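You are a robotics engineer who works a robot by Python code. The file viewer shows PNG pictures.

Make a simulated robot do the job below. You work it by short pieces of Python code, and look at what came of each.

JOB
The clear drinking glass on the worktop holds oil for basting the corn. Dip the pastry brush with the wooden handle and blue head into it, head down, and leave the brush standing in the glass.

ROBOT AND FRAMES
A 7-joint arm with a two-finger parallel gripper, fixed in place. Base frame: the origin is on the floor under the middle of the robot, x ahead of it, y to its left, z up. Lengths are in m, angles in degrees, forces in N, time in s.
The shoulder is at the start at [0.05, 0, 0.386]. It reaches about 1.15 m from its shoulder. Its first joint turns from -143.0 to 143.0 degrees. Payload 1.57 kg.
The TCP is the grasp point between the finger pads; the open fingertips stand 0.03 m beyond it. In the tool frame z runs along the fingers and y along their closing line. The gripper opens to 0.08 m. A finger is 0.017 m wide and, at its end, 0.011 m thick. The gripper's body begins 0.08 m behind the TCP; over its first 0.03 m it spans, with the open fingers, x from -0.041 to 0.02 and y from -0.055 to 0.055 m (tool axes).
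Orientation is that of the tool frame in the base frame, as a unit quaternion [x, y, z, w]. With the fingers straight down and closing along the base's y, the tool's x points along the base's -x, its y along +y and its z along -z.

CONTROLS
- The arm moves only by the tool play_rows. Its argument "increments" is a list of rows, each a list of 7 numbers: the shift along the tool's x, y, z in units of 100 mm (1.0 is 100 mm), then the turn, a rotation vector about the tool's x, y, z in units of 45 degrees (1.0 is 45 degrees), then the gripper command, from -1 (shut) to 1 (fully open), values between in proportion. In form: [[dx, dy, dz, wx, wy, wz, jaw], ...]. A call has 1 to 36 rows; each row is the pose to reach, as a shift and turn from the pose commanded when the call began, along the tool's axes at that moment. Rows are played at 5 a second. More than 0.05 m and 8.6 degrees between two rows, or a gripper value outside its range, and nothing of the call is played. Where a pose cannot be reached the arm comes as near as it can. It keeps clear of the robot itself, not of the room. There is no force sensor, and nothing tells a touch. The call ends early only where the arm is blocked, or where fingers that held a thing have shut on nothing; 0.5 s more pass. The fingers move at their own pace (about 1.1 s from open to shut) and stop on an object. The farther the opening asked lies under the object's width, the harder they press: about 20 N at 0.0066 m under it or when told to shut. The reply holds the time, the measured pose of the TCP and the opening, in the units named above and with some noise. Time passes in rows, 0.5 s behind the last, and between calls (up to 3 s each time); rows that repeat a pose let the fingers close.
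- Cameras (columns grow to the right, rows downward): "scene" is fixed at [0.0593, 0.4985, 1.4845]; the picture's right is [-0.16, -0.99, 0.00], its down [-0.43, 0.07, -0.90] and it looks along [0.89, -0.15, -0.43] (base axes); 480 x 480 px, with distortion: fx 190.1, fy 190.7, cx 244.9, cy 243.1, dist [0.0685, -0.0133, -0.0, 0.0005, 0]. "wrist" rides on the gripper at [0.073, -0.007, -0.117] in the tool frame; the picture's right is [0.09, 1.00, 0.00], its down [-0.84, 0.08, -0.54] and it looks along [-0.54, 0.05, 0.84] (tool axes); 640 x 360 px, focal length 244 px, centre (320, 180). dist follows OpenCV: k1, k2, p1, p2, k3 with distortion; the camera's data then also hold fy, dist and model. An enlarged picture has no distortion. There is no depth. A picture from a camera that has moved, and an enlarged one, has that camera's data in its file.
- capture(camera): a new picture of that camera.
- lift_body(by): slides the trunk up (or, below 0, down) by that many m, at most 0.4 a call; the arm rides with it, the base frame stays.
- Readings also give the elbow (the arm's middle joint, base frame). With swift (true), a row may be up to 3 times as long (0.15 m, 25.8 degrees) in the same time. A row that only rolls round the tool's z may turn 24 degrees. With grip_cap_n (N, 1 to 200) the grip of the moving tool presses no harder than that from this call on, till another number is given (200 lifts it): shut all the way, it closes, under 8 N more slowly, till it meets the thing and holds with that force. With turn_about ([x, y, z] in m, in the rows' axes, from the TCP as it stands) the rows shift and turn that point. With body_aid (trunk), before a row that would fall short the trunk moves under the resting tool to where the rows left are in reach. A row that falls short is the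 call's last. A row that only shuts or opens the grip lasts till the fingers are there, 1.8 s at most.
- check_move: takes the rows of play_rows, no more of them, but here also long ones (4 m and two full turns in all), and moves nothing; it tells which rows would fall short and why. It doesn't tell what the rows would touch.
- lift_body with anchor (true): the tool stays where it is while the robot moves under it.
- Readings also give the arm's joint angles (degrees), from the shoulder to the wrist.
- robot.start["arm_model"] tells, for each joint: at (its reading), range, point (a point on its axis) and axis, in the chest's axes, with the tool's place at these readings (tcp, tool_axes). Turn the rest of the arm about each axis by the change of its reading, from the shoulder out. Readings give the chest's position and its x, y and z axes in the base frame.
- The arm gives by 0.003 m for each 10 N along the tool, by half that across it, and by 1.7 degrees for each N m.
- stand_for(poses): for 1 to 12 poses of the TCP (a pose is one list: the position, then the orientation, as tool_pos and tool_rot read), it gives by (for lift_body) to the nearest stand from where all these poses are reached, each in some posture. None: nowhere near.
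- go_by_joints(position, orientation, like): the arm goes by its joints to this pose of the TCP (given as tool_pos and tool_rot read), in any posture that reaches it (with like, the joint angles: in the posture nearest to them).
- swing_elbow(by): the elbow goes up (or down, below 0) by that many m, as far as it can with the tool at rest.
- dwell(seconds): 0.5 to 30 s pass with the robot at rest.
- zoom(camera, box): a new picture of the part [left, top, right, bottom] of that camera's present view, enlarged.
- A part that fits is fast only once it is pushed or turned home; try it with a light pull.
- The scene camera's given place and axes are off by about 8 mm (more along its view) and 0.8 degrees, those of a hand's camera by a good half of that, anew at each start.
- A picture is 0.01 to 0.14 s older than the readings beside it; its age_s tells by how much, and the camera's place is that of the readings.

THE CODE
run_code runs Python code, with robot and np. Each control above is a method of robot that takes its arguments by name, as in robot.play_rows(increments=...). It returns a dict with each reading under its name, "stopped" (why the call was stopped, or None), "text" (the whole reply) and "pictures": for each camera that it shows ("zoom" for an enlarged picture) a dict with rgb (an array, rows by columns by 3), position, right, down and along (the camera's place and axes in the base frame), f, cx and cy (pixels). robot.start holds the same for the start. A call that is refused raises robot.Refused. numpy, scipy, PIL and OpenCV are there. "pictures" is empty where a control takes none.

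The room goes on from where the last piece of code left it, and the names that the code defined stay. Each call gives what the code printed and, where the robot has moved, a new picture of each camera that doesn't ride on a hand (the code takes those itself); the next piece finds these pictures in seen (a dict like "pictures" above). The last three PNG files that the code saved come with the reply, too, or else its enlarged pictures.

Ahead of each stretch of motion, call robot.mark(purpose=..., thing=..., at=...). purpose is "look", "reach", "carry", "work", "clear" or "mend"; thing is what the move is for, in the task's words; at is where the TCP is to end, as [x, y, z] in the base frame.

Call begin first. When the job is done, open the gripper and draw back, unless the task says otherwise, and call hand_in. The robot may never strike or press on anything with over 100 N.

Request:
begin()

```text
The code runs in /workdir/runs/start0.
time_s: 0.0
tool_pos: [0.5257, 0.102, 0.7372]
tool_rot: [-0.001, 1.0, -0.001, -0.001]
opening: 0.0801
joint angles: [-13.1, 6.9, 0.6, 11.2, -1.2, 38.2, 12.2]
elbow: [0.2922, 0.0526, 0.9727]
trunk travel left (down, up): [-0.106, 0.104]
chest position: [0.0007, 0.001, 0.4703]
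chest axes: [[1.0, 0.0, -0.0014], [0.0, 1.0, -0.0014], [0.0014, 0.0014, 1.0]]
at 0 s; pictures: scene
```

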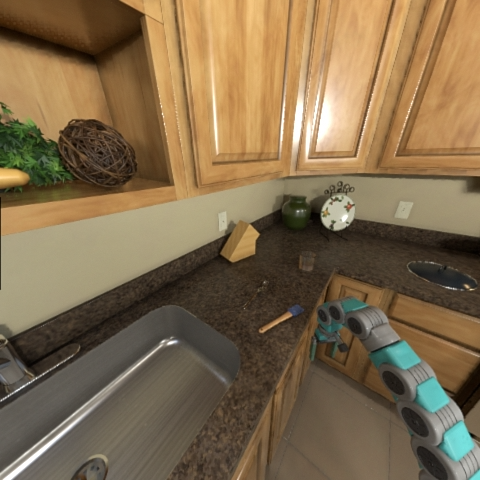

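```python
from PIL import Image
import json
s=robot.start
print({k:(v if k not in('pictures',) else None) for k,v in s.items()})
for k,p in s['pictures'].items(): print(k,{a:b for a,b in p.items() if a!='rgb'})
z=robot.zoom(camera='scene',box=[220,230,340,350])
p=z['pictures']['zoom']; print({a:b for a,b in p.items() if a!='rgb'}, p['rgb'].shape)
Image.fromarray(p['rgb']).save('z1.png')
z1=p
w=robot.capture(camera='wrist')['pictures']['wrist']
print({a:b for a,b in w.items() if a!='rgb'})
Image.fromarray(w['rgb']).save('w0.png')
```

```text
{'stopped': None, 'text': 'time_s: 0.0\ntool_pos: [0.5257, 0.102, 0.7372]\ntool_rot: [-0.001, 1.0, -0.001, -0.001]\nopening: 0.0801\njoint angles: [-13.1, 6.9, 0.6, 11.2, -1.2, 38.2, 12.2]\nelbow: [0.2922, 0.0526, 0.9727]\ntrunk travel left (down, up): [-0.106, 0.104]\nchest position: [0.0007, 0.001, 0.4703]\nchest axes: [[1.0, 0.0, -0.0014], [0.0, 1.0, -0.0014], [0.0014, 0.0014, 1.0]]', 'time_s': 0.0, 'tool_pos': [0.5257, 0.102, 0.7372], 'tool_rot': [-0.001, 1.0, -0.001, -0.001], 'opening': 0.0801, 'joint angles': [-13.1, 6.9, 0.6, 11.2, -1.2, 38.2, 12.2], 'elbow': [0.2922, 0.0526, 0.9727], 'trunk travel left (down, up)': [-0.106, 0.104], 'chest position': [0.0007, 0.001, 0.4703], 'chest axes': [[1.0, 0.0, -0.0014], [0.0, 1.0, -0.0014], [0.0014, 0.0014, 1.0]], 'pictures': None, 'arm_model': {'at': [-13.08, 6.87, 0.57, 11.21, -1.17, 38.17, 12.2], 'range': [[-141.0, 141.0], [-24.0, 37.0], [-36.0, 36.0], [-17.0, 37.0], [-164.0, 164.0], [-39.0, 39.0], [-172.0, 172.0]], 'point': [[0.0494, -0.0005, -0.0847], [0.0741, 0.005, 0.1418], [0.1234, 0.0155, 0.2766], [0.2907, 0.0486, 0.5], [0.3546, 0.0624, 0.53], [0.5227, 0.0987, 0.483], [0.5228, 0.0988, 0.423]], 'axis': [[0.0014, 0.0014, -1.0], [-0.6788, 2.9222, 0.0031], [1.8246, 0.4246, -0.7005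], [-0.8775, 3.9018, 0.0793], [0.8886, 0.1914, 0.4169], [-0.6334, 2.9324, 0.004], [0.0017, 0.0017, -1.0]], 'slides': [False, False, False, False, False, False, False], 'tcp': [0.5231, 0.0991, 0.268], 'tool_axes': [[-1.0, 0.0003, -0.0017], [0.0003, 1.0, 0.0017], [0.0017, 0.0017, -1.0]]}}
scene {'position': array([0.0593, 0.4985, 1.4845]), 'right': array([-0.1627, -0.9867,  0.    ]), 'down': array([-0.4282,  0.0706, -0.9009]), 'along': array([ 0.8889, -0.1466, -0.4339]), 'f': 190.1, 'cx': 244.9, 'cy': 243.1, 'fy': 190.7, 'dist': array([ 0.0685, -0.0133, -0.    ,  0.0005,  0.    ]), 'model': 'radial', 'age_s': 0.051}
wrist {'position': array([0.4527, 0.0943, 0.8543]), 'right': array([-0.091 ,  0.9959, -0.0018]), 'down': array([0.8376, 0.0774, 0.5408]), 'along': array([ 0.5387,  0.0477, -0.8412]), 'f': 244.2, 'cx': 320.0, 'cy': 180.0, 'age_s': 0.043}
{'position': array([0.0593, 0.4985, 1.4845]), 'right': array([-0.1627, -0.9867,  0.    ]), 'down': array([-0.4282,  0.0706, -0.9009]), 'along': array([ 0.8889, -0.1466, -0.4339]), 'f': 770.8, 'cx': 100.6, 'cy': 54.6, 'age_s': 0.051} (480, 480, 3)
{'position': array([0.4527, 0.0943, 0.8543]), 'right': array([-0.091 ,  0.9959, -0.0018]), 'down': array([0.8376, 0.0774, 0.5408]), 'along': array([ 0.5387,  0.0477, -0.8412]), 'f': 244.2, 'cx': 320.0, 'cy': 180.0, 'age_s': 0.043}
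at 0 s; pictures: z1.png, w0.png
```

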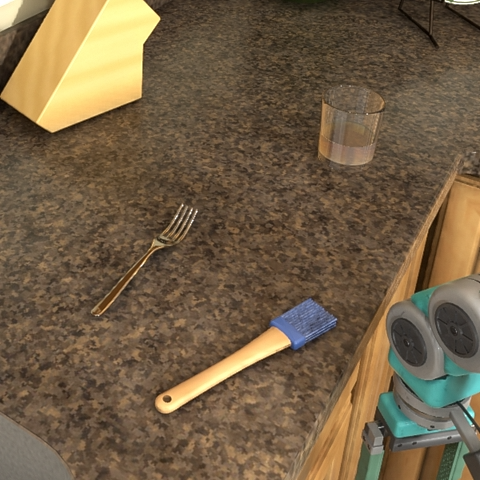

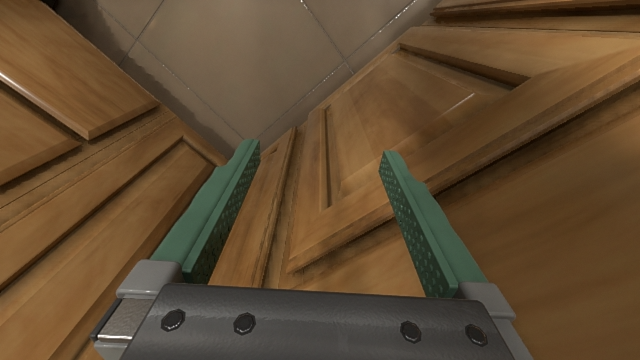

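```python
def zoom(cam,box,name):
    p=robot.zoom(camera=cam,box=box)['pictures']['zoom']
    Image.fromarray(p['rgb']).resize((p['rgb'].shape[1]*2,p['rgb'].shape[0]*2),Image.LANCZOS).save(name)
    print(name,{a:b for a,b in p.items() if a!='rgb'})
    return p
zb=zoom('scene',[250,290,310,350],'zb.png')
zg=zoom('scene',[285,240,329,284],'zg.png')
zh=zoom('scene',[240,250,440,450],'zh.png')
```

```text
zb.png {'position': array([0.0593, 0.4985, 1.4845]), 'right': array([-0.1627, -0.9867,  0.    ]), 'down': array([-0.4282,  0.0706, -0.9009]), 'along': array([ 0.8889, -0.1466, -0.4339]), 'f': 1536.7, 'cx': -40.2, 'cy': -369.2, 'age_s': 0.051}
zg.png {'position': array([0.0593, 0.4985, 1.4845]), 'right': array([-0.1627, -0.9867,  0.    ]), 'down': array([-0.4282,  0.0706, -0.9009]), 'along': array([ 0.8889, -0.1466, -0.4339]), 'f': 2092.8, 'cx': -436.5, 'cy': 33.5, 'age_s': 0.051}
zh.png {'position': array([0.0593, 0.4985, 1.4845]), 'right': array([-0.1627, -0.9867,  0.    ]), 'down': array([-0.4282,  0.0706, -0.9009]), 'along': array([ 0.8889, -0.1466, -0.4339]), 'f': 480.6, 'cx': 12.2, 'cy': -14.9, 'age_s': 0.051}
at 0 s; pictures: zb.png, zg.png, zh.png
```

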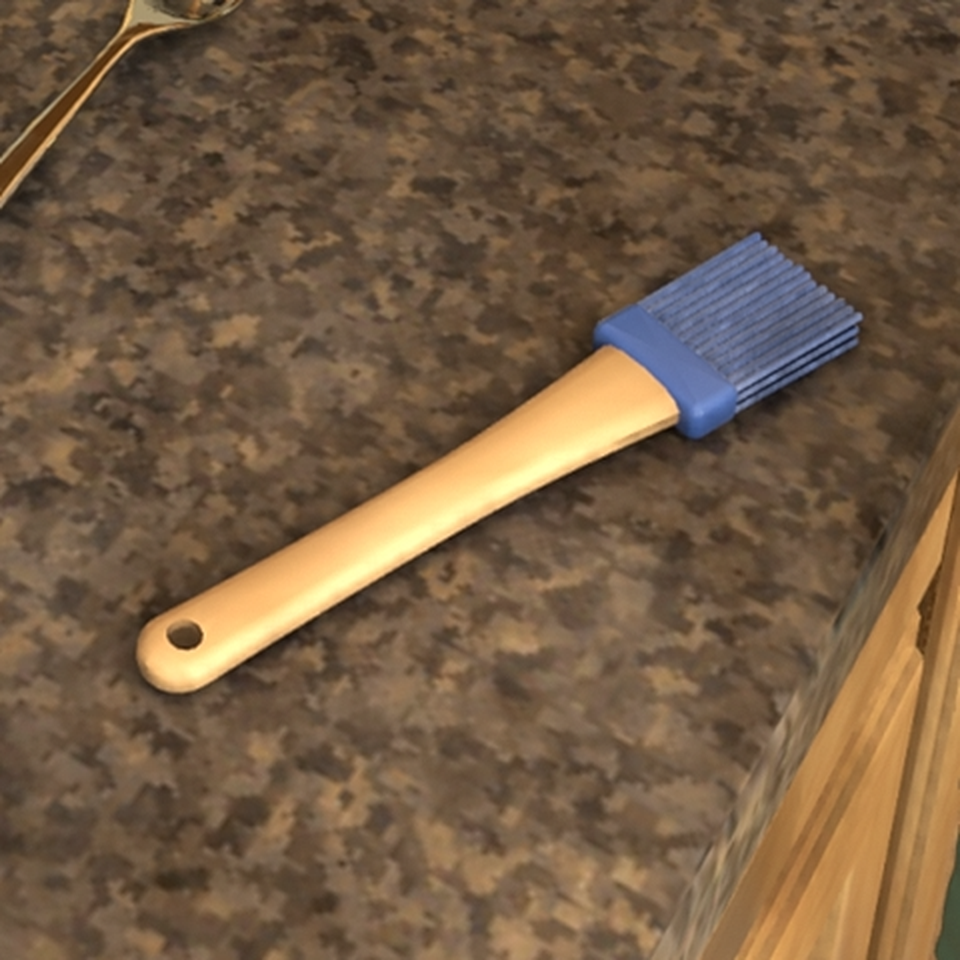

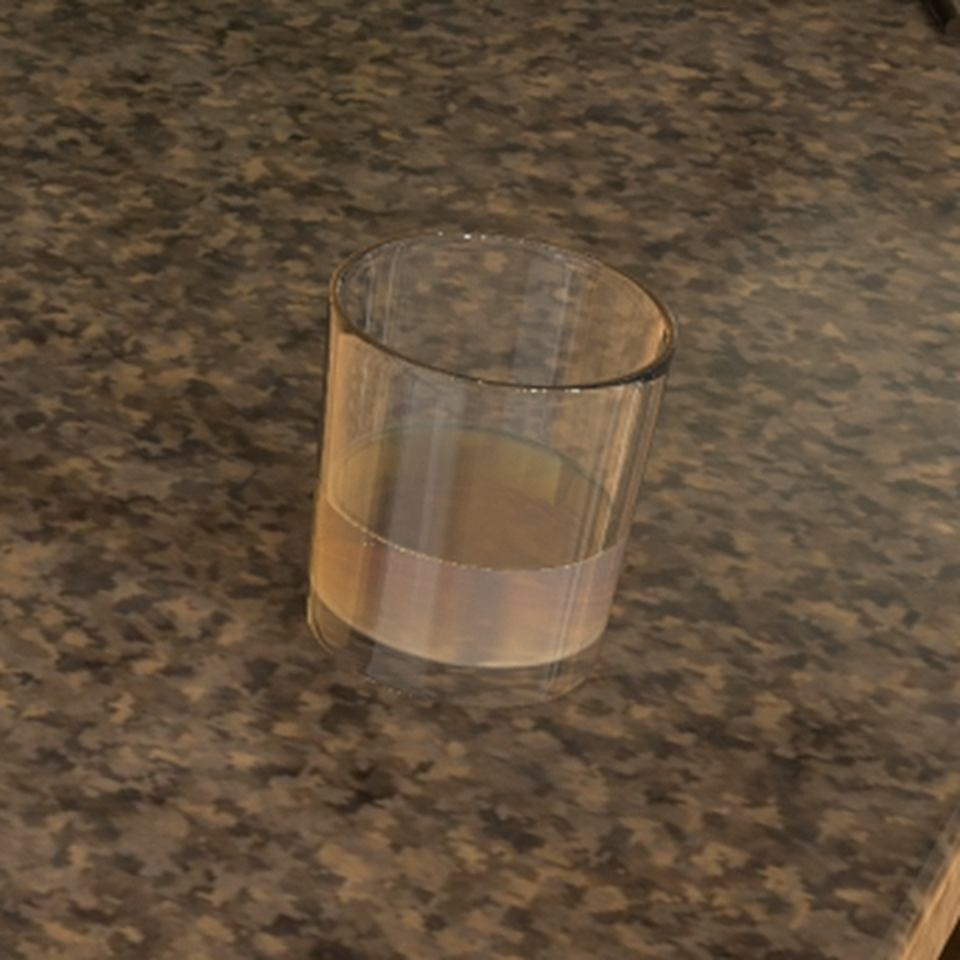

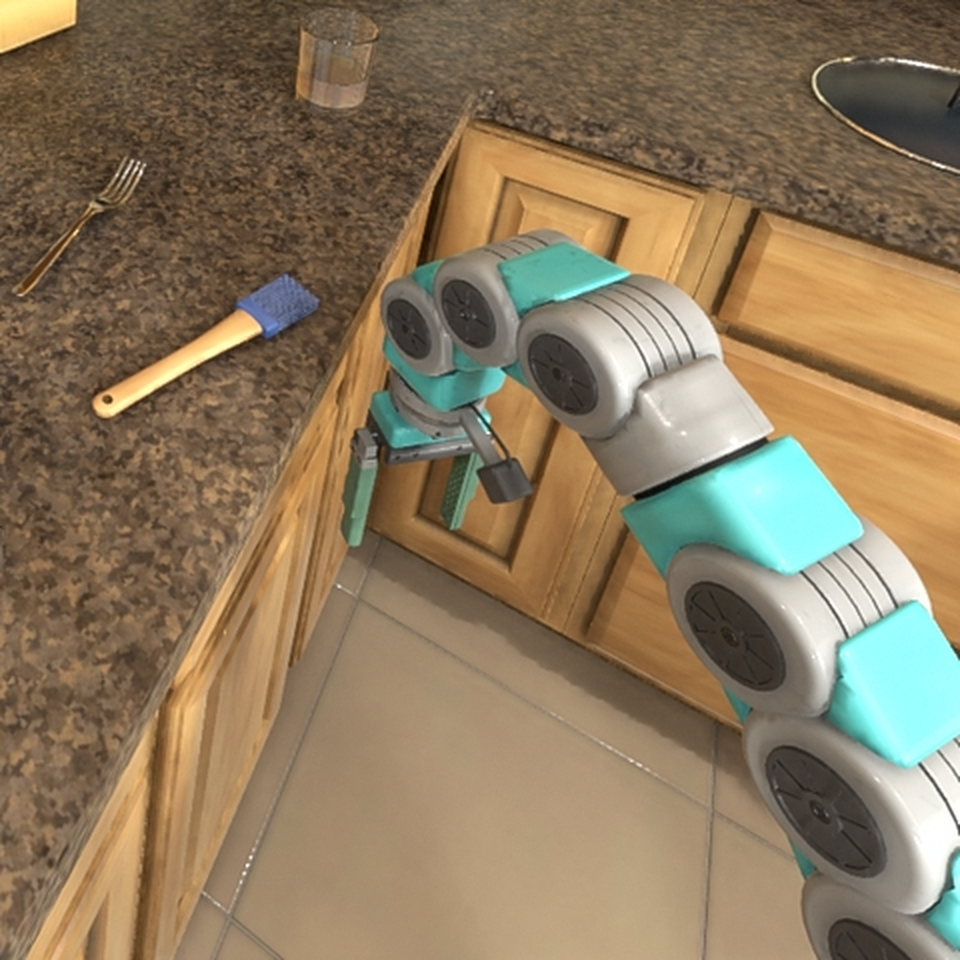

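```python
def ray(p,u,v,sc=2):
    u=(u+0.5)/sc-0.5; v=(v+0.5)/sc-0.5
    d=np.array(p['along'])+np.array(p['right'])*(u-p['cx'])/p['f']+np.array(p['down'])*(v-p['cy'])/p['f']
    return np.array(p['position']),d/np.linalg.norm(d)
def onz(p,u,v,z,sc=2):
    o,d=ray(p,u,v,sc); return o+d*(z-o[2])/d[2]
def proj(p,X,sc=2):
    d=np.array(X)-p['position']; a=d@p['along']
    return (np.stack([p['cx']+p['f']*(d@p['right'])/a,p['cy']+p['f']*(d@p['down'])/a],-1)+0.5)*sc-0.5
def tri(rays):
    A=np.zeros((3,3));b=np.zeros(3)
    for o,d in rays:
        M=np.eye(3)-np.outer(d,d);A+=M;b+=M@o
    X=np.linalg.solve(A,b)
    return X,[float(np.linalg.norm(np.cross(X-o,d))) for o,d in rays]
np.set_printoptions(precision=4,suppress=True)
for H in (0.8,0.85,0.9,0.92):
    a=onz(zb,150,672,H+.008); b=onz(zb,810,285,H+.008)
    print(H,'brush',a,b,np.linalg.norm(a-b),'w',np.linalg.norm(onz(zb,757,235,H+.012)-onz(zb,862,317,H+.012)))
    g=onz(zg,460,628,H); print(' glass',g, np.linalg.norm(onz(zg,308,615,H)-onz(zg,603,655,H)))
    print(' edge',onz(zh,478,95,H),onz(zh,20,940,H),onz(zh,950,235,H))
print('tile',onz(zh,358,597,0),onz(w,347,63,0,1),onz(w,355,73,0,1), onz(zh,230,913,0), onz(w,137,40,0,1),onz(zh,712,810,0))
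print('fingers',proj(zh,[0.5257,0.102+0.045,0.7372-0.03]),proj(zh,[0.5257,0.102-0.045,0.7372-0.03]))
Image.fromarray(w['rgb']).resize((1280,720),Image.LANCZOS).rotate(180).save('w0.png')
zc=zoom('scene',[290,250,410,370],'zc.png')
```

```text
0.8 brush [0.6025 0.3484 0.808 ] [0.704  0.1216 0.808 ] 0.24844223753505423 w 0.04051763126681821
 glass [ 1.0218 -0.0585  0.8   ] 0.0834467367924377
 edge [ 1.0005 -0.2509  0.8   ] [0.2928 0.4626 0.8   ] [ 0.6765 -0.5829  0.8   ]
0.85 brush [0.5624 0.3595 0.858 ] [0.6564 0.1494 0.858 ] 0.2300799139921825 w 0.03750516797560504
 glass [ 0.9515 -0.0178  0.85  ] 0.07735128487187988
 edge [ 0.9318 -0.1962  0.85  ] [0.2757 0.4652 0.85  ] [ 0.6314 -0.5039  0.85  ]
0.9 brush [0.5222 0.3706 0.908 ] [0.6087 0.1773 0.908 ] 0.21171759044931077 w 0.03449270468439186
 glass [0.8812 0.0229 0.9   ] 0.07125583295132193
 edge [ 0.863  -0.1414  0.9   ] [0.2587 0.4679 0.9   ] [ 0.5863 -0.4249  0.9   ]
0.92 brush [0.5062 0.375  0.928 ] [0.5897 0.1884 0.928 ] 0.20437266103216217 w 0.03328771936790643
 glass [0.8531 0.0391 0.92  ] 0.06881765218309878
 edge [ 0.8355 -0.1195  0.92  ] [0.2519 0.4689 0.92  ] [ 0.5683 -0.3933  0.92  ]
tile [ 0.8642 -0.145   0.    ] [0.5515 0.188  0.    ] [0.5784 0.2183 0.    ] [0.5489 0.174  0.    ] [ 0.5468 -0.4577  0.    ] [ 0.5442 -0.4627  0.    ]
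fingers [349.0656 539.8958] [448.3586 523.2196]
zc.png {'position': array([0.0593, 0.4985, 1.4845]), 'right': array([-0.1627, -0.9867,  0.    ]), 'down': array([-0.4282,  0.0706, -0.9009]), 'along': array([ 0.8889, -0.1466, -0.4339]), 'f': 785.0, 'cx': -177.5, 'cy': -27.5, 'age_s': 0.051}
at 0 s; pictures: w0.png, zc.png
```

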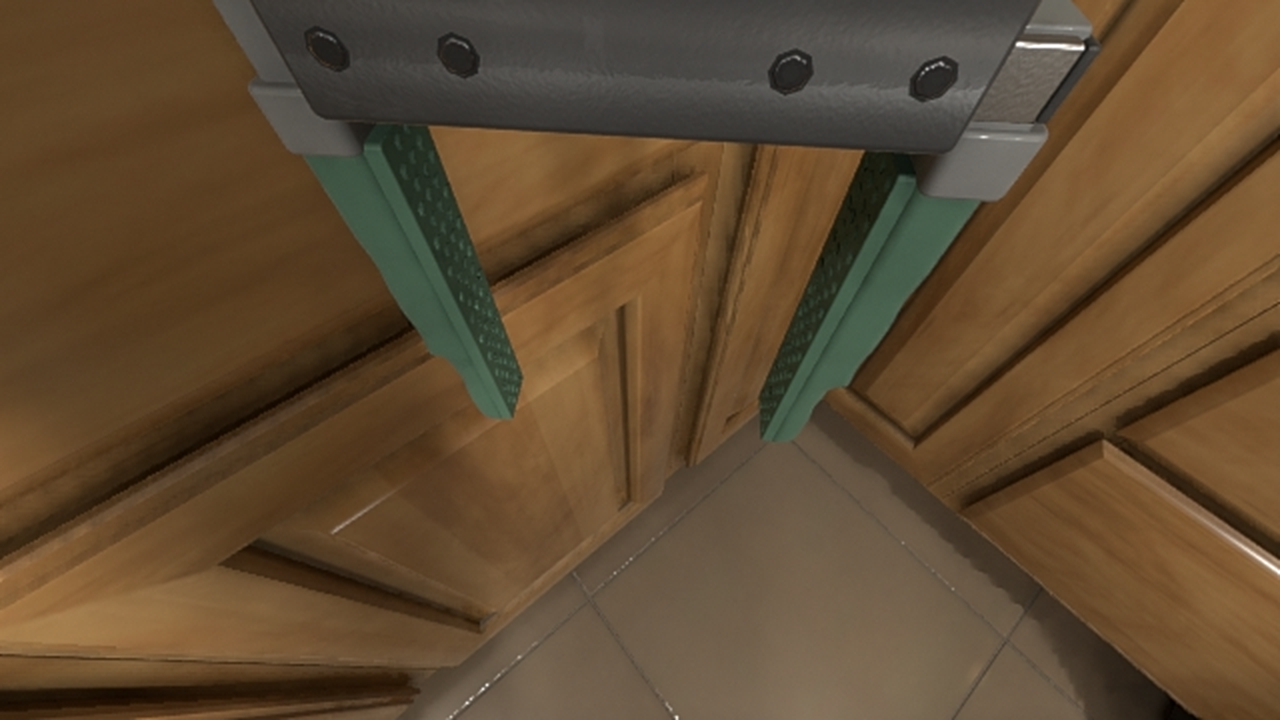

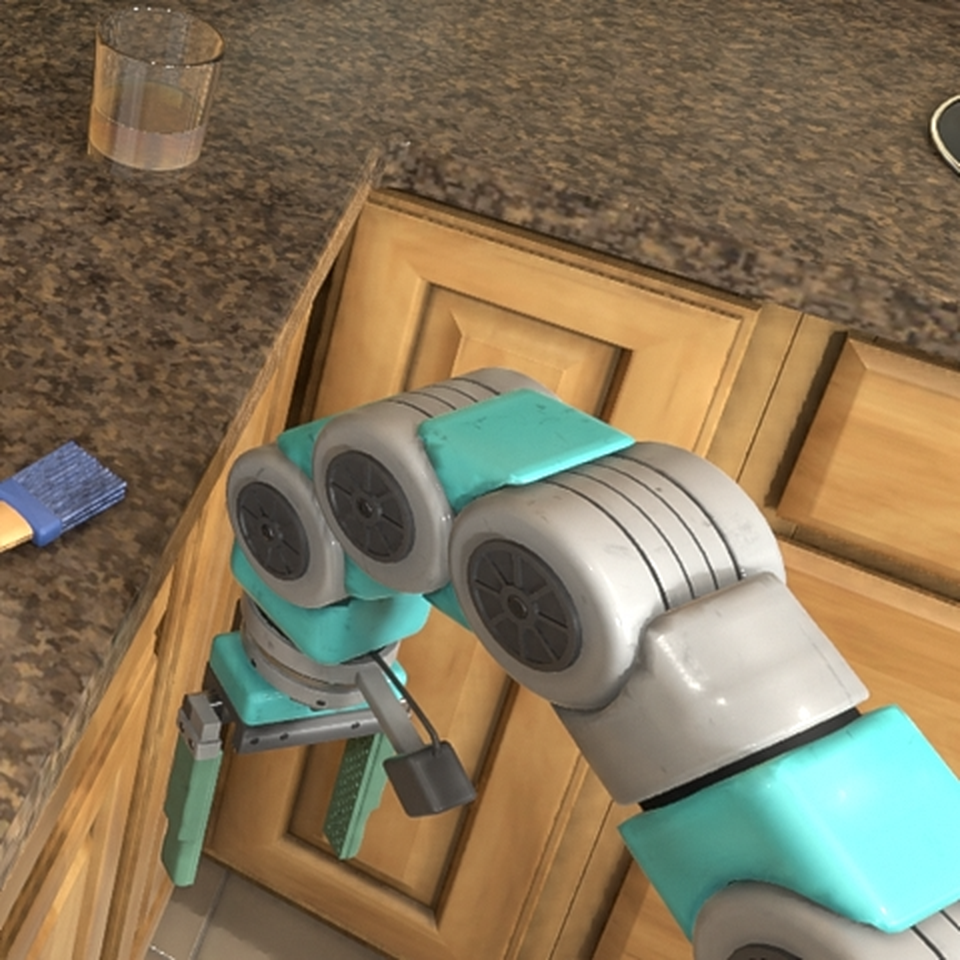

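```python
def wr(u,v): return ray(w,1279-u,719-v)
X1,e=tri([wr(918,441),ray(zc,437,930)]);print(X1,e)
X2,e=tri([wr(962,512),ray(zh,586,636)]);print(X2,e)
t1=onz(zh,358,597,0);t2=onz(zh,230,913,0);t3=onz(zh,712,810,0)
e1=(t1-t2)/np.linalg.norm(t1-t2); print(e1,(t3-t1)/np.linalg.norm(t3-t1))
def onpl(p,u,v,X,n):
    o,d=ray(p,u,v); return o+d*((X-o)@n)/(d@n)
print('door top',onpl(zc,755,312,X1,e1),onpl(zc,370,198,X1,e1))
print('counter top edge',onpl(zc,400,145,X1-0.02*e1,e1),onpl(zc,770,258,X1-0.02*e1,e1))
print(robot.start['arm_model'])
```

```text
[ 0.9123 -0.4526 -0.0984] [0.0005710001510550603, 0.0005710001510550209]
[ 0.6868 -0.3503  0.1504] [0.0009793104344516528, 0.0009793104344515155]
[ 0.7029 -0.7112  0.    ] [-0.7096 -0.7046  0.    ]
door top [ 0.8689 -0.4955  0.7106] [ 1.0666 -0.3001  0.7019]
counter top edge [ 1.0419 -0.2964  0.772 ] [ 0.8585 -0.4776  0.7713]
{'at': [-13.08, 6.87, 0.57, 11.21, -1.17, 38.17, 12.2], 'range': [[-141.0, 141.0], [-24.0, 37.0], [-36.0, 36.0], [-17.0, 37.0], [-164.0, 164.0], [-39.0, 39.0], [-172.0, 172.0]], 'point': [[0.0494, -0.0005, -0.0847], [0.0741, 0.005, 0.1418], [0.1234, 0.0155, 0.2766], [0.2907, 0.0486, 0.5], [0.3546, 0.0624, 0.53], [0.5227, 0.0987, 0.483], [0.5228, 0.0988, 0.423]], 'axis': [[0.0014, 0.0014, -1.0], [-0.6788, 2.9222, 0.0031], [1.8246, 0.4246, -0.7005], [-0.8775, 3.9018, 0.0793], [0.8886, 0.1914, 0.4169], [-0.6334, 2.9324, 0.004], [0.0017, 0.0017, -1.0]], 'slides': [False, False, False, False, False, False, False], 'tcp': [0.5231, 0.0991, 0.268], 'tool_axes': [[-1.0, 0.0003, -0.0017], [0.0003, 1.0, 0.0017], [0.0017, 0.0017, -1.0]]}
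at 0 s; pictures: none, as the robot has not moved
```

```python
from scipy.spatial.transform import Rotation as R, Slerp
from scipy.optimize import least_squares
am=robot.start['arm_model']
Q0=np.array(am['at']);RG=np.array(am['range']);PT=np.array(am['point']);AX=np.array(am['axis'])
CH0=np.array(robot.start['chest position'])
def fk(q,lift=0,pts=False):
    Rm=np.eye(3);t=np.zeros(3);P=[]
    for i in range(7):
        P.append(Rm@PT[i]+t+CH0+[0,0,lift])
        Ri=R.from_rotvec(AX[i]*np.radians(q[i]-Q0[i])).as_matrix()
        t=t+Rm@(PT[i]-Ri@PT[i]);Rm=Rm@Ri
    p=Rm@np.array(am['tcp'])+t+CH0+[0,0,lift]
    M=Rm@np.array(am['tool_axes']).T
    return (p,M,np.array(P)) if pts else (p,M)
def ik(p,M,q0,lift=0):
    def f(q):
        a,B=fk(q,lift)
        return np.r_[(a-p)*1000,np.degrees(R.from_matrix(B.T@M).as_rotvec())*3,(q-q0)*0.003]
    r=least_squares(f,np.clip(q0,RG[:,0]+.1,RG[:,1]-.1),bounds=(RG[:,0],RG[:,1]))
    return r.x,np.linalg.norm(r.fun[:3]),np.linalg.norm(r.fun[3:6])/3
def graspM(hd,alpha,side,beta=0):
    # hd: unit dir to head; side=+1 head on tool +x; beta: roll about brush axis (fingers pointing outward)
    a=np.radians(alpha);Z=np.array([0,0,1.])
    z=-Z*np.cos(a)+hd*np.sin(a); x=side*(hd*np.cos(a)+Z*np.sin(a))
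    M=np.c_[x,np.cross(z,x),z]
    return R.from_rotvec(hd*np.radians(beta)).as_matrix()@M
hd=np.array([0.0865,-0.1933,0]);hd/=np.linalg.norm(hd)
E=np.array([0.5222,0.3706,0.905])
for side in(1,-1):
 for al in(-15,0,15,30,45):
  for be in (0,8,15):
    M=graspM(hd,al,side,be);p=E+hd*0.07-M[:,2]*0.025
    q0=Q0.copy();q0[6]=-90 if side>0 else 90
    q,ep,er=ik(p,M,q0,0.1)
    st=robot.stand_for(poses=[list(p)+list(R.from_matrix(M).as_quat())])
    print(side,al,be,M[:,2].round(2),q.round(0),round(ep,1),round(er,1),st['text'][:90].replace('\n',' '))
```

```text
1 -15 0 [-0.11  0.24 -0.97] [-19.   9.  -0.   5.  22.  39. -80.] 24.3 15.2 by: None
1 -15 8 [ 0.02  0.29 -0.96] [-20.   9.  -0.   5.  20.  39. -81.] 14.5 9.0 by: None
1 -15 15 [ 0.12  0.34 -0.93] [-21.   9.  -0.   4.  19.  39. -83.] 5.6 3.5 by: None
1 0 0 [ 0.  0. -1.] [-32.   9.   0.   5.  -0.  39. -83.] 27.9 17.3 by: None
1 0 8 [ 0.13  0.06 -0.99] [-33.   9.   0.   5.  -2.  39. -83.] 17.5 10.8 by: None
1 0 15 [ 0.24  0.11 -0.97] [-34.   9.   0.   4.  -3.  39. -83.] 8.3 5.1 by: None
1 15 0 [ 0.11 -0.24 -0.97] [-45.   9.   1.   5. -23.  39. -86.] 29.1 18.3 by: None
1 15 8 [ 0.23 -0.18 -0.96] [-45.   9.   1.   5. -24.  39. -84.] 19.2 12.0 by: None
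1 15 15 [ 0.33 -0.13 -0.93] [-46.   9.   1.   5. -25.  39. -83.] 10.3 6.4 by: None
1 30 0 [ 0.2  -0.46 -0.87] [-56.  10.   2.   5. -44.  39. -90.] 27.9 18.3 by: None
1 30 8 [ 0.31 -0.41 -0.86] [-56.  10.   2.   5. -45.  39. -86.] 19.3 12.5 by: None
1 30 15 [ 0.41 -0.36 -0.84] [-56.  11.   2.   5. -45.  39. -83.] 11.6 7.4 by: None
1 45 0 [ 0.29 -0.65 -0.71] [-65.  12.   4.   5. -64.  39. -94.] 24.2 17.3 by: None
1 45 8 [ 0.38 -0.61 -0.7 ] [-65.  12.   3.   5. -64.  39. -89.] 17.7 12.4 by: None
1 45 15 [ 0.46 -0.57 -0.68] [-65.  13.   3.   5. -64.  39. -84.] 11.8 8.2 by: None
-1 -15 0 [-0.11  0.24 -0.97] [-19.   9.  -0.   5.  22.  39. 100.] 24.3 15.2 by: None
-1 -15 8 [ 0.02  0.29 -0.96] [-20.   9.  -0.   5.  20.  39.  99.] 14.4 9.0 by: None
-1 -15 15 [ 0.12  0.34 -0.93] [-21.   9.  -0.   4.  19.  39.  97.] 5.6 3.5 by: None
-1 0 0 [ 0.  0. -1.] [-32.   9.   0.   5.  -0.  39.  97.] 27.9 17.3 by: None
-1 0 8 [ 0.13  0.06 -0.99] [-33.   9.   0.   5.  -2.  39.  97.] 17.5 10.8 by: None
-1 0 15 [ 0.24  0.11 -0.97] [-34.   9.   0.   4.  -3.  39.  97.] 8.3 5.1 by: None
-1 15 0 [ 0.11 -0.24 -0.97] [-45.   9.   1.   5. -23.  39.  94.] 29.1 18.3 by: None
-1 15 8 [ 0.23 -0.18 -0.96] [-45.   9.   1.   5. -24.  39.  96.] 19.1 12.0 by: None
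-1 15 15 [ 0.33 -0.13 -0.93] [-46.   9.   1.   5. -25.  39.  97.] 10.3 6.4 by: None
-1 30 0 [ 0.2  -0.46 -0.87] [-56.  10.   2.   5. -44.  39.  90.] 27.9 18.3 by: None
-1 30 8 [ 0.31 -0.41 -0.86] [-56.  10.   2.   5. -45.  39.  94.] 19.2 12.5 by: None
-1 30 15 [ 0.41 -0.36 -0.84] [-56.  11.   2.   5. -45.  39.  97.] 11.6 7.4 by: None
-1 45 0 [ 0.29 -0.65 -0.71] [-65.  12.   4.   5. -64.  39.  86.] 24.1 17.3 by: None
-1 45 8 [ 0.38 -0.61 -0.7 ] [-65.  12.   3.   5. -64.  39.  91.] 17.7 12.4 by: None
-1 45 15 [ 0.46 -0.57 -0.68] [-65.  13.   3.   5. -64.  39.  96.] 11.8 8.2 by: None
at 0 s; pictures: scene
```

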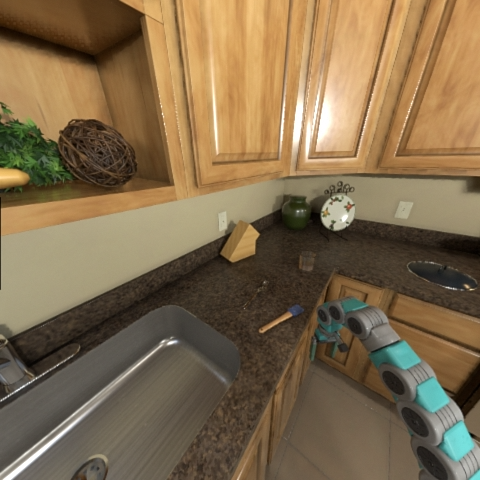

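```python
from scipy.optimize import minimize
rng=np.random.default_rng(0)
def minbeta(H,al,side,s=0.07,lift=0.104,n=6):
    E=onz(zb,150,672,H+.008);Hd=onz(zb,810,285,H+.008);hd=(Hd-E)/np.linalg.norm(Hd-E);E[2]=H+0.003
    best=None
    for k in range(n):
        q0=np.r_[-30,rng.uniform(-10,25),rng.uniform(-25,25),rng.uniform(-5,15),rng.uniform(-90,90),30,-90*side,25]
        def c(x):
            M=graspM(hd,al,side,x[7]);p=E+hd*s-M[:,2]*0.03
            a,B=fk(x[:7],lift)
            return np.r_[(a-p)*100,R.from_matrix(B.T@M).as_rotvec()*20]
        r=minimize(lambda x:x[7]**2/100,q0,constraints={'type':'eq','fun':c},bounds=[tuple(b) for b in RG]+[(0,90)],method='SLSQP',options={'maxiter':200})
        if np.abs(c(r.x)).max()<1e-3 and(best is None or r.x[7]<best[7]):best=r.x
    return best
for H in(0.86,0.9):
  for al in(-45,-30,-15,0,15,30,45,60):
    print(H,al,minbeta(H,al,-1,n=3))
zw=zoom('wrist',[60,60,300,195],'zw.png')
zs=zoom('scene',[305,340,385,420],'zs.png')
```

```text
0.86 -45 [-1.3802 13.9359 -0.9542  3.5817 55.8438 39.     92.6936 14.1763]
0.86 -30 [-9.0869 11.9607 -0.45    3.5872 38.2643 39.     93.1112 15.5582]
0.86 -15 [-19.1615  10.6719  -0.1188   3.5789  18.5683  39.      93.892   16.7912]
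0.86 0 [-30.8036  10.2836   0.15     3.5767  -2.5799  39.      94.9481  18.0235]
0.86 15 [-42.2335  10.8773   0.4288   3.5816 -23.5298  39.      96.3547  19.408 ]
0.86 30 [-37.7976  15.5077   1.2957   8.8439 145.6251 -29.719  -76.2749  16.0607]
0.86 45 [-59.0201  14.4517   1.368    3.5708 -59.9838  39.     101.2849  24.0056]
0.86 60 [-64.0499  17.0835   2.2553   3.3607 -75.6688  39.     106.4825  29.471 ]
0.9 -45 [-0.2481 12.0108 -2.0673  4.4944 58.5856 39.     95.147  14.4268]
0.9 -30 [-9.5353 10.0678 -0.8871  4.3768 39.4974 39.     95.1203 17.0059]
0.9 -15 [-21.0392   8.8149  -0.2572   4.2715  18.3588  39.      95.9     19.0408]
0.9 0 [-34.1988   8.484    0.2016   4.2458  -4.3625  39.      97.1437  20.8736]
0.9 15 [-46.949    9.1556   0.6992   4.3048 -26.6836  39.      98.8982  22.7582]
0.9 30 [-57.6125  10.676    1.4769   4.4335 -47.0192  39.     101.383   25.0473]
0.9 45 [-66.4549  12.8394   3.0967   4.4623 -65.7971  39.     104.7934  28.4426]
0.9 60 [-73.5451  15.901    5.5589   3.4192 -83.857   39.     108.4407  34.8079]
zw.png {'position': array([0.4527, 0.0943, 0.8543]), 'right': array([-0.091 ,  0.9959, -0.0018]), 'down': array([0.8376, 0.0774, 0.5408]), 'along': array([ 0.5387,  0.0477, -0.8412]), 'f': 651.1, 'cx': 693.3, 'cy': 320.0, 'age_s': 0.043}
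zs.png {'position': array([0.0593, 0.4985, 1.4845]), 'right': array([-0.1627, -0.9867,  0.    ]), 'down': array([-0.4282,  0.0706, -0.9009]), 'along': array([ 0.8889, -0.1466, -0.4339]), 'f': 1185.2, 'cx': -356.5, 'cy': -572.3, 'age_s': 0.051}
at 0 s; pictures: zw.png, zs.png
```

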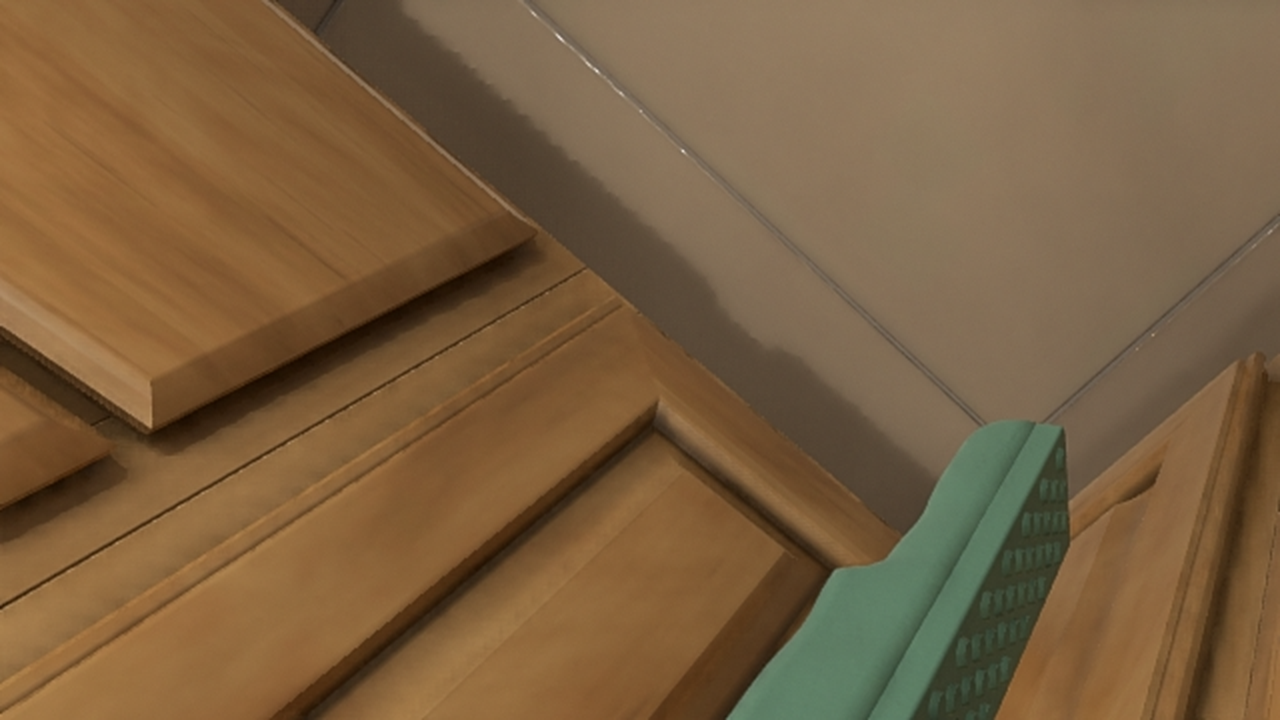

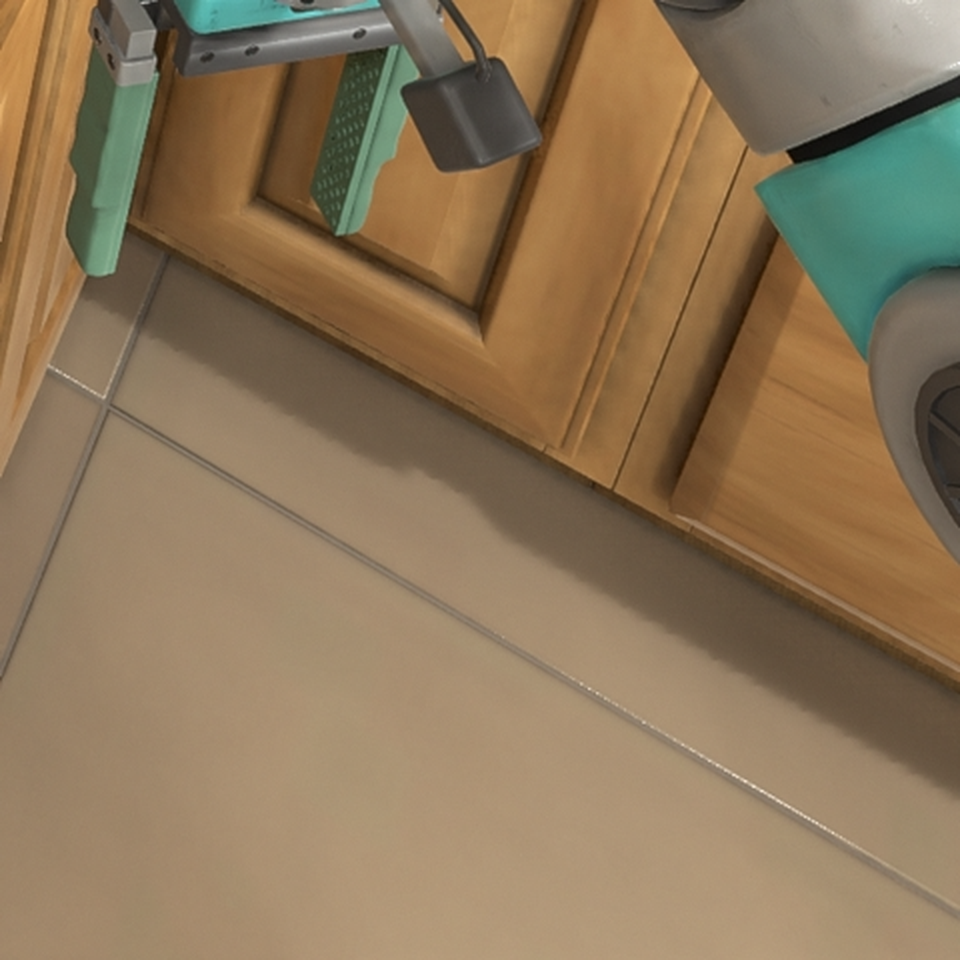

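```python
def rx(a):c,s=np.cos(a),np.sin(a);return np.array([[1,0,0],[0,c,-s],[0,s,c]])
def ry(a):c,s=np.cos(a),np.sin(a);return np.array([[c,0,s],[0,1,0],[-s,0,c]])
def rz(a):c,s=np.cos(a),np.sin(a);return np.array([[c,-s,0],[s,c,0],[0,0,1]])
def fk(q,lift=0,pts=False):
    q=np.radians(q);p=np.array([0.05,0,0.3856+lift]);M=rz(-q[0]);P=[p]
    p=p+M[:,2]*0.085;P.append(p)
    for Ri,n in((ry(q[1]),3),(rx(q[2]),2),(ry(q[3]),4)):
        for k in range(n):
            M=M@Ri;p=p+M[:,2]*0.072;P.append(p)
    M=M@rz(q[4]);p=p+M[:,2]*0.063;P.append(p)
    Ri=ry(q[5])
    for L in(0.072,0.072,0.06):
        M=M@Ri;p=p+M[:,2]*L;P.append(p)
    M=M@rz(q[6]);p=p+M[:,2]*0.155;P.append(p)
    return (p,M,np.array(P)) if pts else (p,M)
print(fk(Q0,0,True)); print(PT+CH0)
print(tri([ray(zw,655,402),ray(zs,484,340)]),tri([ray(zw,535,235),ray(zs,673,511)]),tri([ray(zw,585,268),ray(zs,613,488)]))
for H in(0.86,0.9):
  for al in(-15,0,15,30,45,60):
    print(H,al,minbeta(H,al,-1,n=3))
for al in(0,15,30,45):
  for be in range(16,40,2):
    M=graspM(hd,al,-1,be);p=E+hd*0.07-M[:,2]*0.03
    st=robot.stand_for(poses=[list(p)+list(R.from_matrix(M).as_quat())])
    if st['by'] is not None: print(al,be,st['text']);break
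```

```text
(array([0.5243, 0.1002, 0.7376]), array([[-1.    ,  0.0001,  0.0005],
       [ 0.0001,  1.    ,  0.0002],
       [-0.0005,  0.0002, -1.    ]]), array([[0.05  , 0.    , 0.3856],
       [0.05  , 0.    , 0.4706],
       [0.0584, 0.0019, 0.5421],
       [0.075 , 0.0058, 0.612 ],
       [0.0997, 0.0116, 0.6794],
       [0.1246, 0.0166, 0.7468],
       [0.1496, 0.0209, 0.8142],
       [0.1869, 0.0282, 0.8753],
       [0.235 , 0.038 , 0.928 ],
       [0.2922, 0.05  , 0.97  ],
       [0.3562, 0.0639, 0.9999],
       [0.4122, 0.076 , 1.0261],
       [0.4806, 0.0908, 1.0091],
       [0.5242, 0.1002, 0.9526],
       [0.5242, 0.1002, 0.8926],
       [0.5243, 0.1002, 0.7376]]))
[[0.0501 0.0005 0.3856]
 [0.0748 0.006  0.6121]
 [0.1241 0.0165 0.7469]
 [0.2914 0.0496 0.9703]
 [0.3553 0.0634 1.0003]
 [0.5234 0.0997 0.9533]
 [0.5235 0.0998 0.8933]]
(array([ 0.774 , -0.2957,  0.1615]), [0.0017880823781989941, 0.0017880823781990134]) (array([ 0.7097, -0.3858,  0.0868]), [0.001736512040934035, 0.0017365120409339955]) (array([ 0.7279, -0.3631,  0.0835]), [0.0016505409412612506, 0.0016505409412612766])
0.86 -15 [-17.273   12.3213  -0.9537   3.0075  20.0511  39.      93.9992  13.968 ]
0.86 0 [-30.3856  12.0248   0.0893   2.8989  -1.992   39.      95.0077  15.3997]
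0.86 15 [-43.3586  12.4461   1.1717   3.0532 -23.8709  39.      96.3693  16.554 ]
0.86 30 [-55.4441  13.4923   2.9091   3.4123 -44.689   39.      98.0872  17.634 ]
0.86 45 [-71.0408  15.4057   8.147    2.8892 -68.1565  39.      98.0756  18.923 ]
0.86 60 [-81.1351  19.8969  12.6085  -0.7962 -86.0795  39.      90.7708  19.6677]
0.9 -15 [-19.5975  10.6223  -0.7862   3.4262  19.524   39.      95.8625  16.8936]
0.9 0 [-33.7314  10.3793   0.1393   3.297   -3.6787  39.      97.2287  18.8614]
0.9 15 [-47.5417  10.8346   1.1309   3.543  -26.521   39.      99.1269  20.5766]
0.9 30 [-59.8812  11.8379   2.7422   4.1399 -47.7322  39.     101.8365  22.3793]
0.9 45 [-85.8451  15.0404  12.7784   0.7901 -80.977   39.      96.5123  24.6905]
0.9 60 [-87.5563  19.4764  13.5886  -1.908  -92.0756  39.      91.8317  26.204 ]
0 20 by: 0.1
15 22 by: 0.1
30 24 by: 0.1
45 24 by: 0.1
at 0 s; pictures: scene
```

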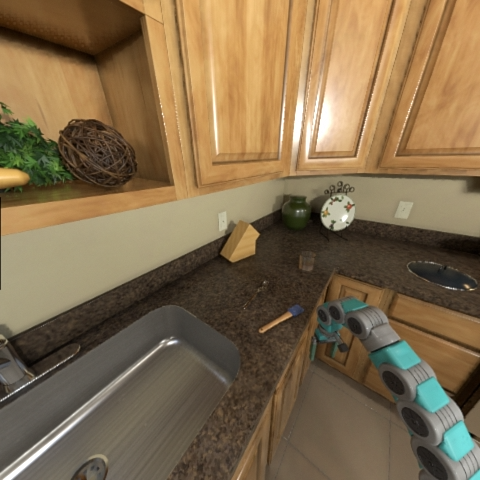

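```python
Z=np.array([0,0,1.])
def solve1(fn,x0,obj,b8,lift=0.104,marg=0.0):
    def c(x):
        p,M=fn(x[7]);a,B=fk(x[:7],lift)
        return np.r_[(a-p)*100,R.from_matrix(B.T@M).as_rotvec()*20]
    r=minimize(obj,x0,constraints={'type':'eq','fun':c},bounds=[(b[0]+marg,b[1]-marg) for b in RG]+[b8],method='SLSQP',options={'maxiter':300})
    return r.x if np.abs(c(r.x)).max()<1e-3 else None
for H in(0.86,0.88,0.9):
  E=onz(zb,150,672,H+.008);E[2]=H+0.007
  for al in(25,30,35,40,45,50,55,60):
    def fn(psi):
        M=graspM(rz(np.radians(psi))@hd,al,1);return E+hd*0.08-M[:,2]*0.03,M
    x=solve1(fn,np.r_[-45,12,2,3,-40,35,-70,40],lambda x:x[7]**2/100,(0,90))
    print(H,al,None if x is None else x.round(1))
  G=onz(zg,460,628,H)
  for lam in(0,15,25,35):
    def fn(dep):
        M=graspM(np.array([1.,0,0]),90-dep,-1);l=np.radians(lam)
        return G+Z*0.095+0.13*np.array([-np.sin(l),0,np.cos(l)])-M[:,2]*0.03,M
    x=solve1(fn,np.r_[0,12,0,3,0,20,0,0],lambda x:-x[7]/10,(-60,90))
    print('  over glass',lam,None if x is None else x.round(1))
```

```text
0.86 25 [ -45.3   12.5    1.5    3.1  -28.9   39.  -127.8   40.8]
0.86 30 [ -50.4   13.     2.1    3.2  -37.6   39.  -120.    32.6]
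0.86 35 [ -55.1   13.5    3.     3.4  -45.6   39.  -114.7   26.9]
0.86 40 [ -59.8   14.     4.2    3.5  -53.5   39.  -111.    22.7]
0.86 45 [ -65.4   14.7    6.1    3.4  -62.    39.  -108.6   19.3]
0.86 50 [ -73.6   15.9    9.6    2.1  -72.6   39.  -109.2   16.4]
0.86 55 [ -78.2   17.6   11.6    0.6  -79.9   39.  -110.9   13.7]
0.86 60 [ -79.9   19.2   12.3   -0.5  -84.7   39.  -111.9   11.3]
  over glass 0 [ 0.9 19.   0.  -3.2  1.3 16.5 -0.9  3.9]
  over glass 15 [ 0.9 17.8  0.  -3.5  1.1 20.7 -0.8 11.6]
  over glass 25 [ 1.  17.2  0.1 -3.7  1.1 23.2 -0.7 16.6]
  over glass 35 [ 1.  16.8  0.1 -3.9  1.  25.5 -0.7 21.5]
0.88 25 [ -45.8   11.6    1.3    3.3  -27.5   39.  -132.7   46.9]
0.88 30 [ -51.4   12.     1.9    3.5  -36.9   39.  -123.5   37.3]
0.88 35 [ -56.3   12.5    2.8    3.7  -45.4   39.  -117.4   30.9]
0.88 40 [ -61.1   13.     3.9    3.9  -53.5   39.  -113.    26.1]
0.88 45 [ -67.1   13.6    5.9    3.9  -62.5   39.  -110.1   22.4]
0.88 50 [ -79.5   15.4   11.4    1.6  -77.1   39.  -112.9   19.2]
0.88 55 [ -82.7   17.2   12.7    0.   -83.3   39.  -114.4   16.1]
0.88 60 [ -83.6   18.8   13.1   -1.   -87.5   39.  -115.    13.3]
  over glass 0 [-0.6 17.9 -0.  -3.3 -0.8 18.6  0.6  6.3]
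  over glass 15 [-0.7 16.8 -0.  -3.6 -0.8 22.3  0.5 13.1]
  over glass 25 [ 0.1 16.2 -0.4 -3.7 -0.3 24.7  0.7 17.8]
  over glass 35 [-0.7 15.8 -0.  -3.9 -0.7 26.9  0.5 22.5]
0.9 25 [ -45.9   10.7    1.1    3.5  -25.3   39.  -138.7   54.1]
0.9 30 [ -52.    11.1    1.7    3.7  -35.8   39.  -127.7   42.7]
0.9 35 [ -57.2   11.6    2.4    4.   -44.7   39.  -120.5   35.3]
0.9 40 [ -62.    12.     3.4    4.3  -52.9   39.  -115.4   30. ]
0.9 45 [ -67.4   12.6    5.     4.5  -61.6   39.  -111.6   25.8]
0.9 50 [ -84.9   14.9   12.7    0.7  -81.1   39.  -117.2   22.2]
0.9 55 [ -86.7   16.7   13.4   -0.5  -86.2   39.  -117.8   18.7]
0.9 60 [ -86.9   18.3   13.5   -1.4  -90.    39.  -118.1   15.6]
  over glass 0 [-2.3 16.8 -0.1 -3.4 -2.8 20.3  1.9  7.9]
  over glass 15 [-2.4 15.8 -0.1 -3.6 -2.7 23.8  1.7 14.2]
  over glass 25 [-2.5 15.3 -0.1 -3.8 -2.6 26.   1.6 18.6]
  over glass 35 [-2.6 14.9 -0.2 -3.9 -2.5 28.1  1.5 23.1]
at 0 s; pictures: none, as the robot has not moved
```

```python
fl=zoom('wrist',[195,125,301,185],'fl.png')
fr=zoom('wrist',[340,135,446,195],'fr.png')
p0=np.array(robot.start['tool_pos']);M0=R.from_quat(robot.start['tool_rot']).as_matrix()
for p,sy in((fl,-1),(fr,1)):
    print([proj(p,p0+M0@np.array([sx*0.0085,sy*0.04,0.03])) for sx in(1,-1)])
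print(M0.T@(w['position']-p0),M0.T@np.c_[w['right'],w['down'],w['along']])
```

```text
fl.png {'position': array([0.4527, 0.0943, 0.8543]), 'right': array([-0.091 ,  0.9959, -0.0018]), 'down': array([0.8376, 0.0774, 0.5408]), 'along': array([ 0.5387,  0.0477, -0.8412]), 'f': 1464.9, 'cx': 752.0, 'cy': 330.0, 'age_s': 0.043}
fr.png {'position': array([0.4527, 0.0943, 0.8543]), 'right': array([-0.091 ,  0.9959, -0.0018]), 'down': array([0.8376, 0.0774, 0.5408]), 'along': array([ 0.5387,  0.0477, -0.8412]), 'f': 1464.9, 'cx': -118.0, 'cy': 270.0, 'age_s': 0.043}
[array([797.5809, 138.2498]), array([809.999 , 418.0897])]
[array([527.0573, 139.648 ]), array([459.7356, 406.5599])]
[ 0.0732 -0.0078 -0.1169] [[ 0.089  -0.8367 -0.5405]
 [ 0.9961  0.0746  0.0483]
 [-0.     -0.5426  0.84  ]]
at 0 s; pictures: fl.png, fr.png
```

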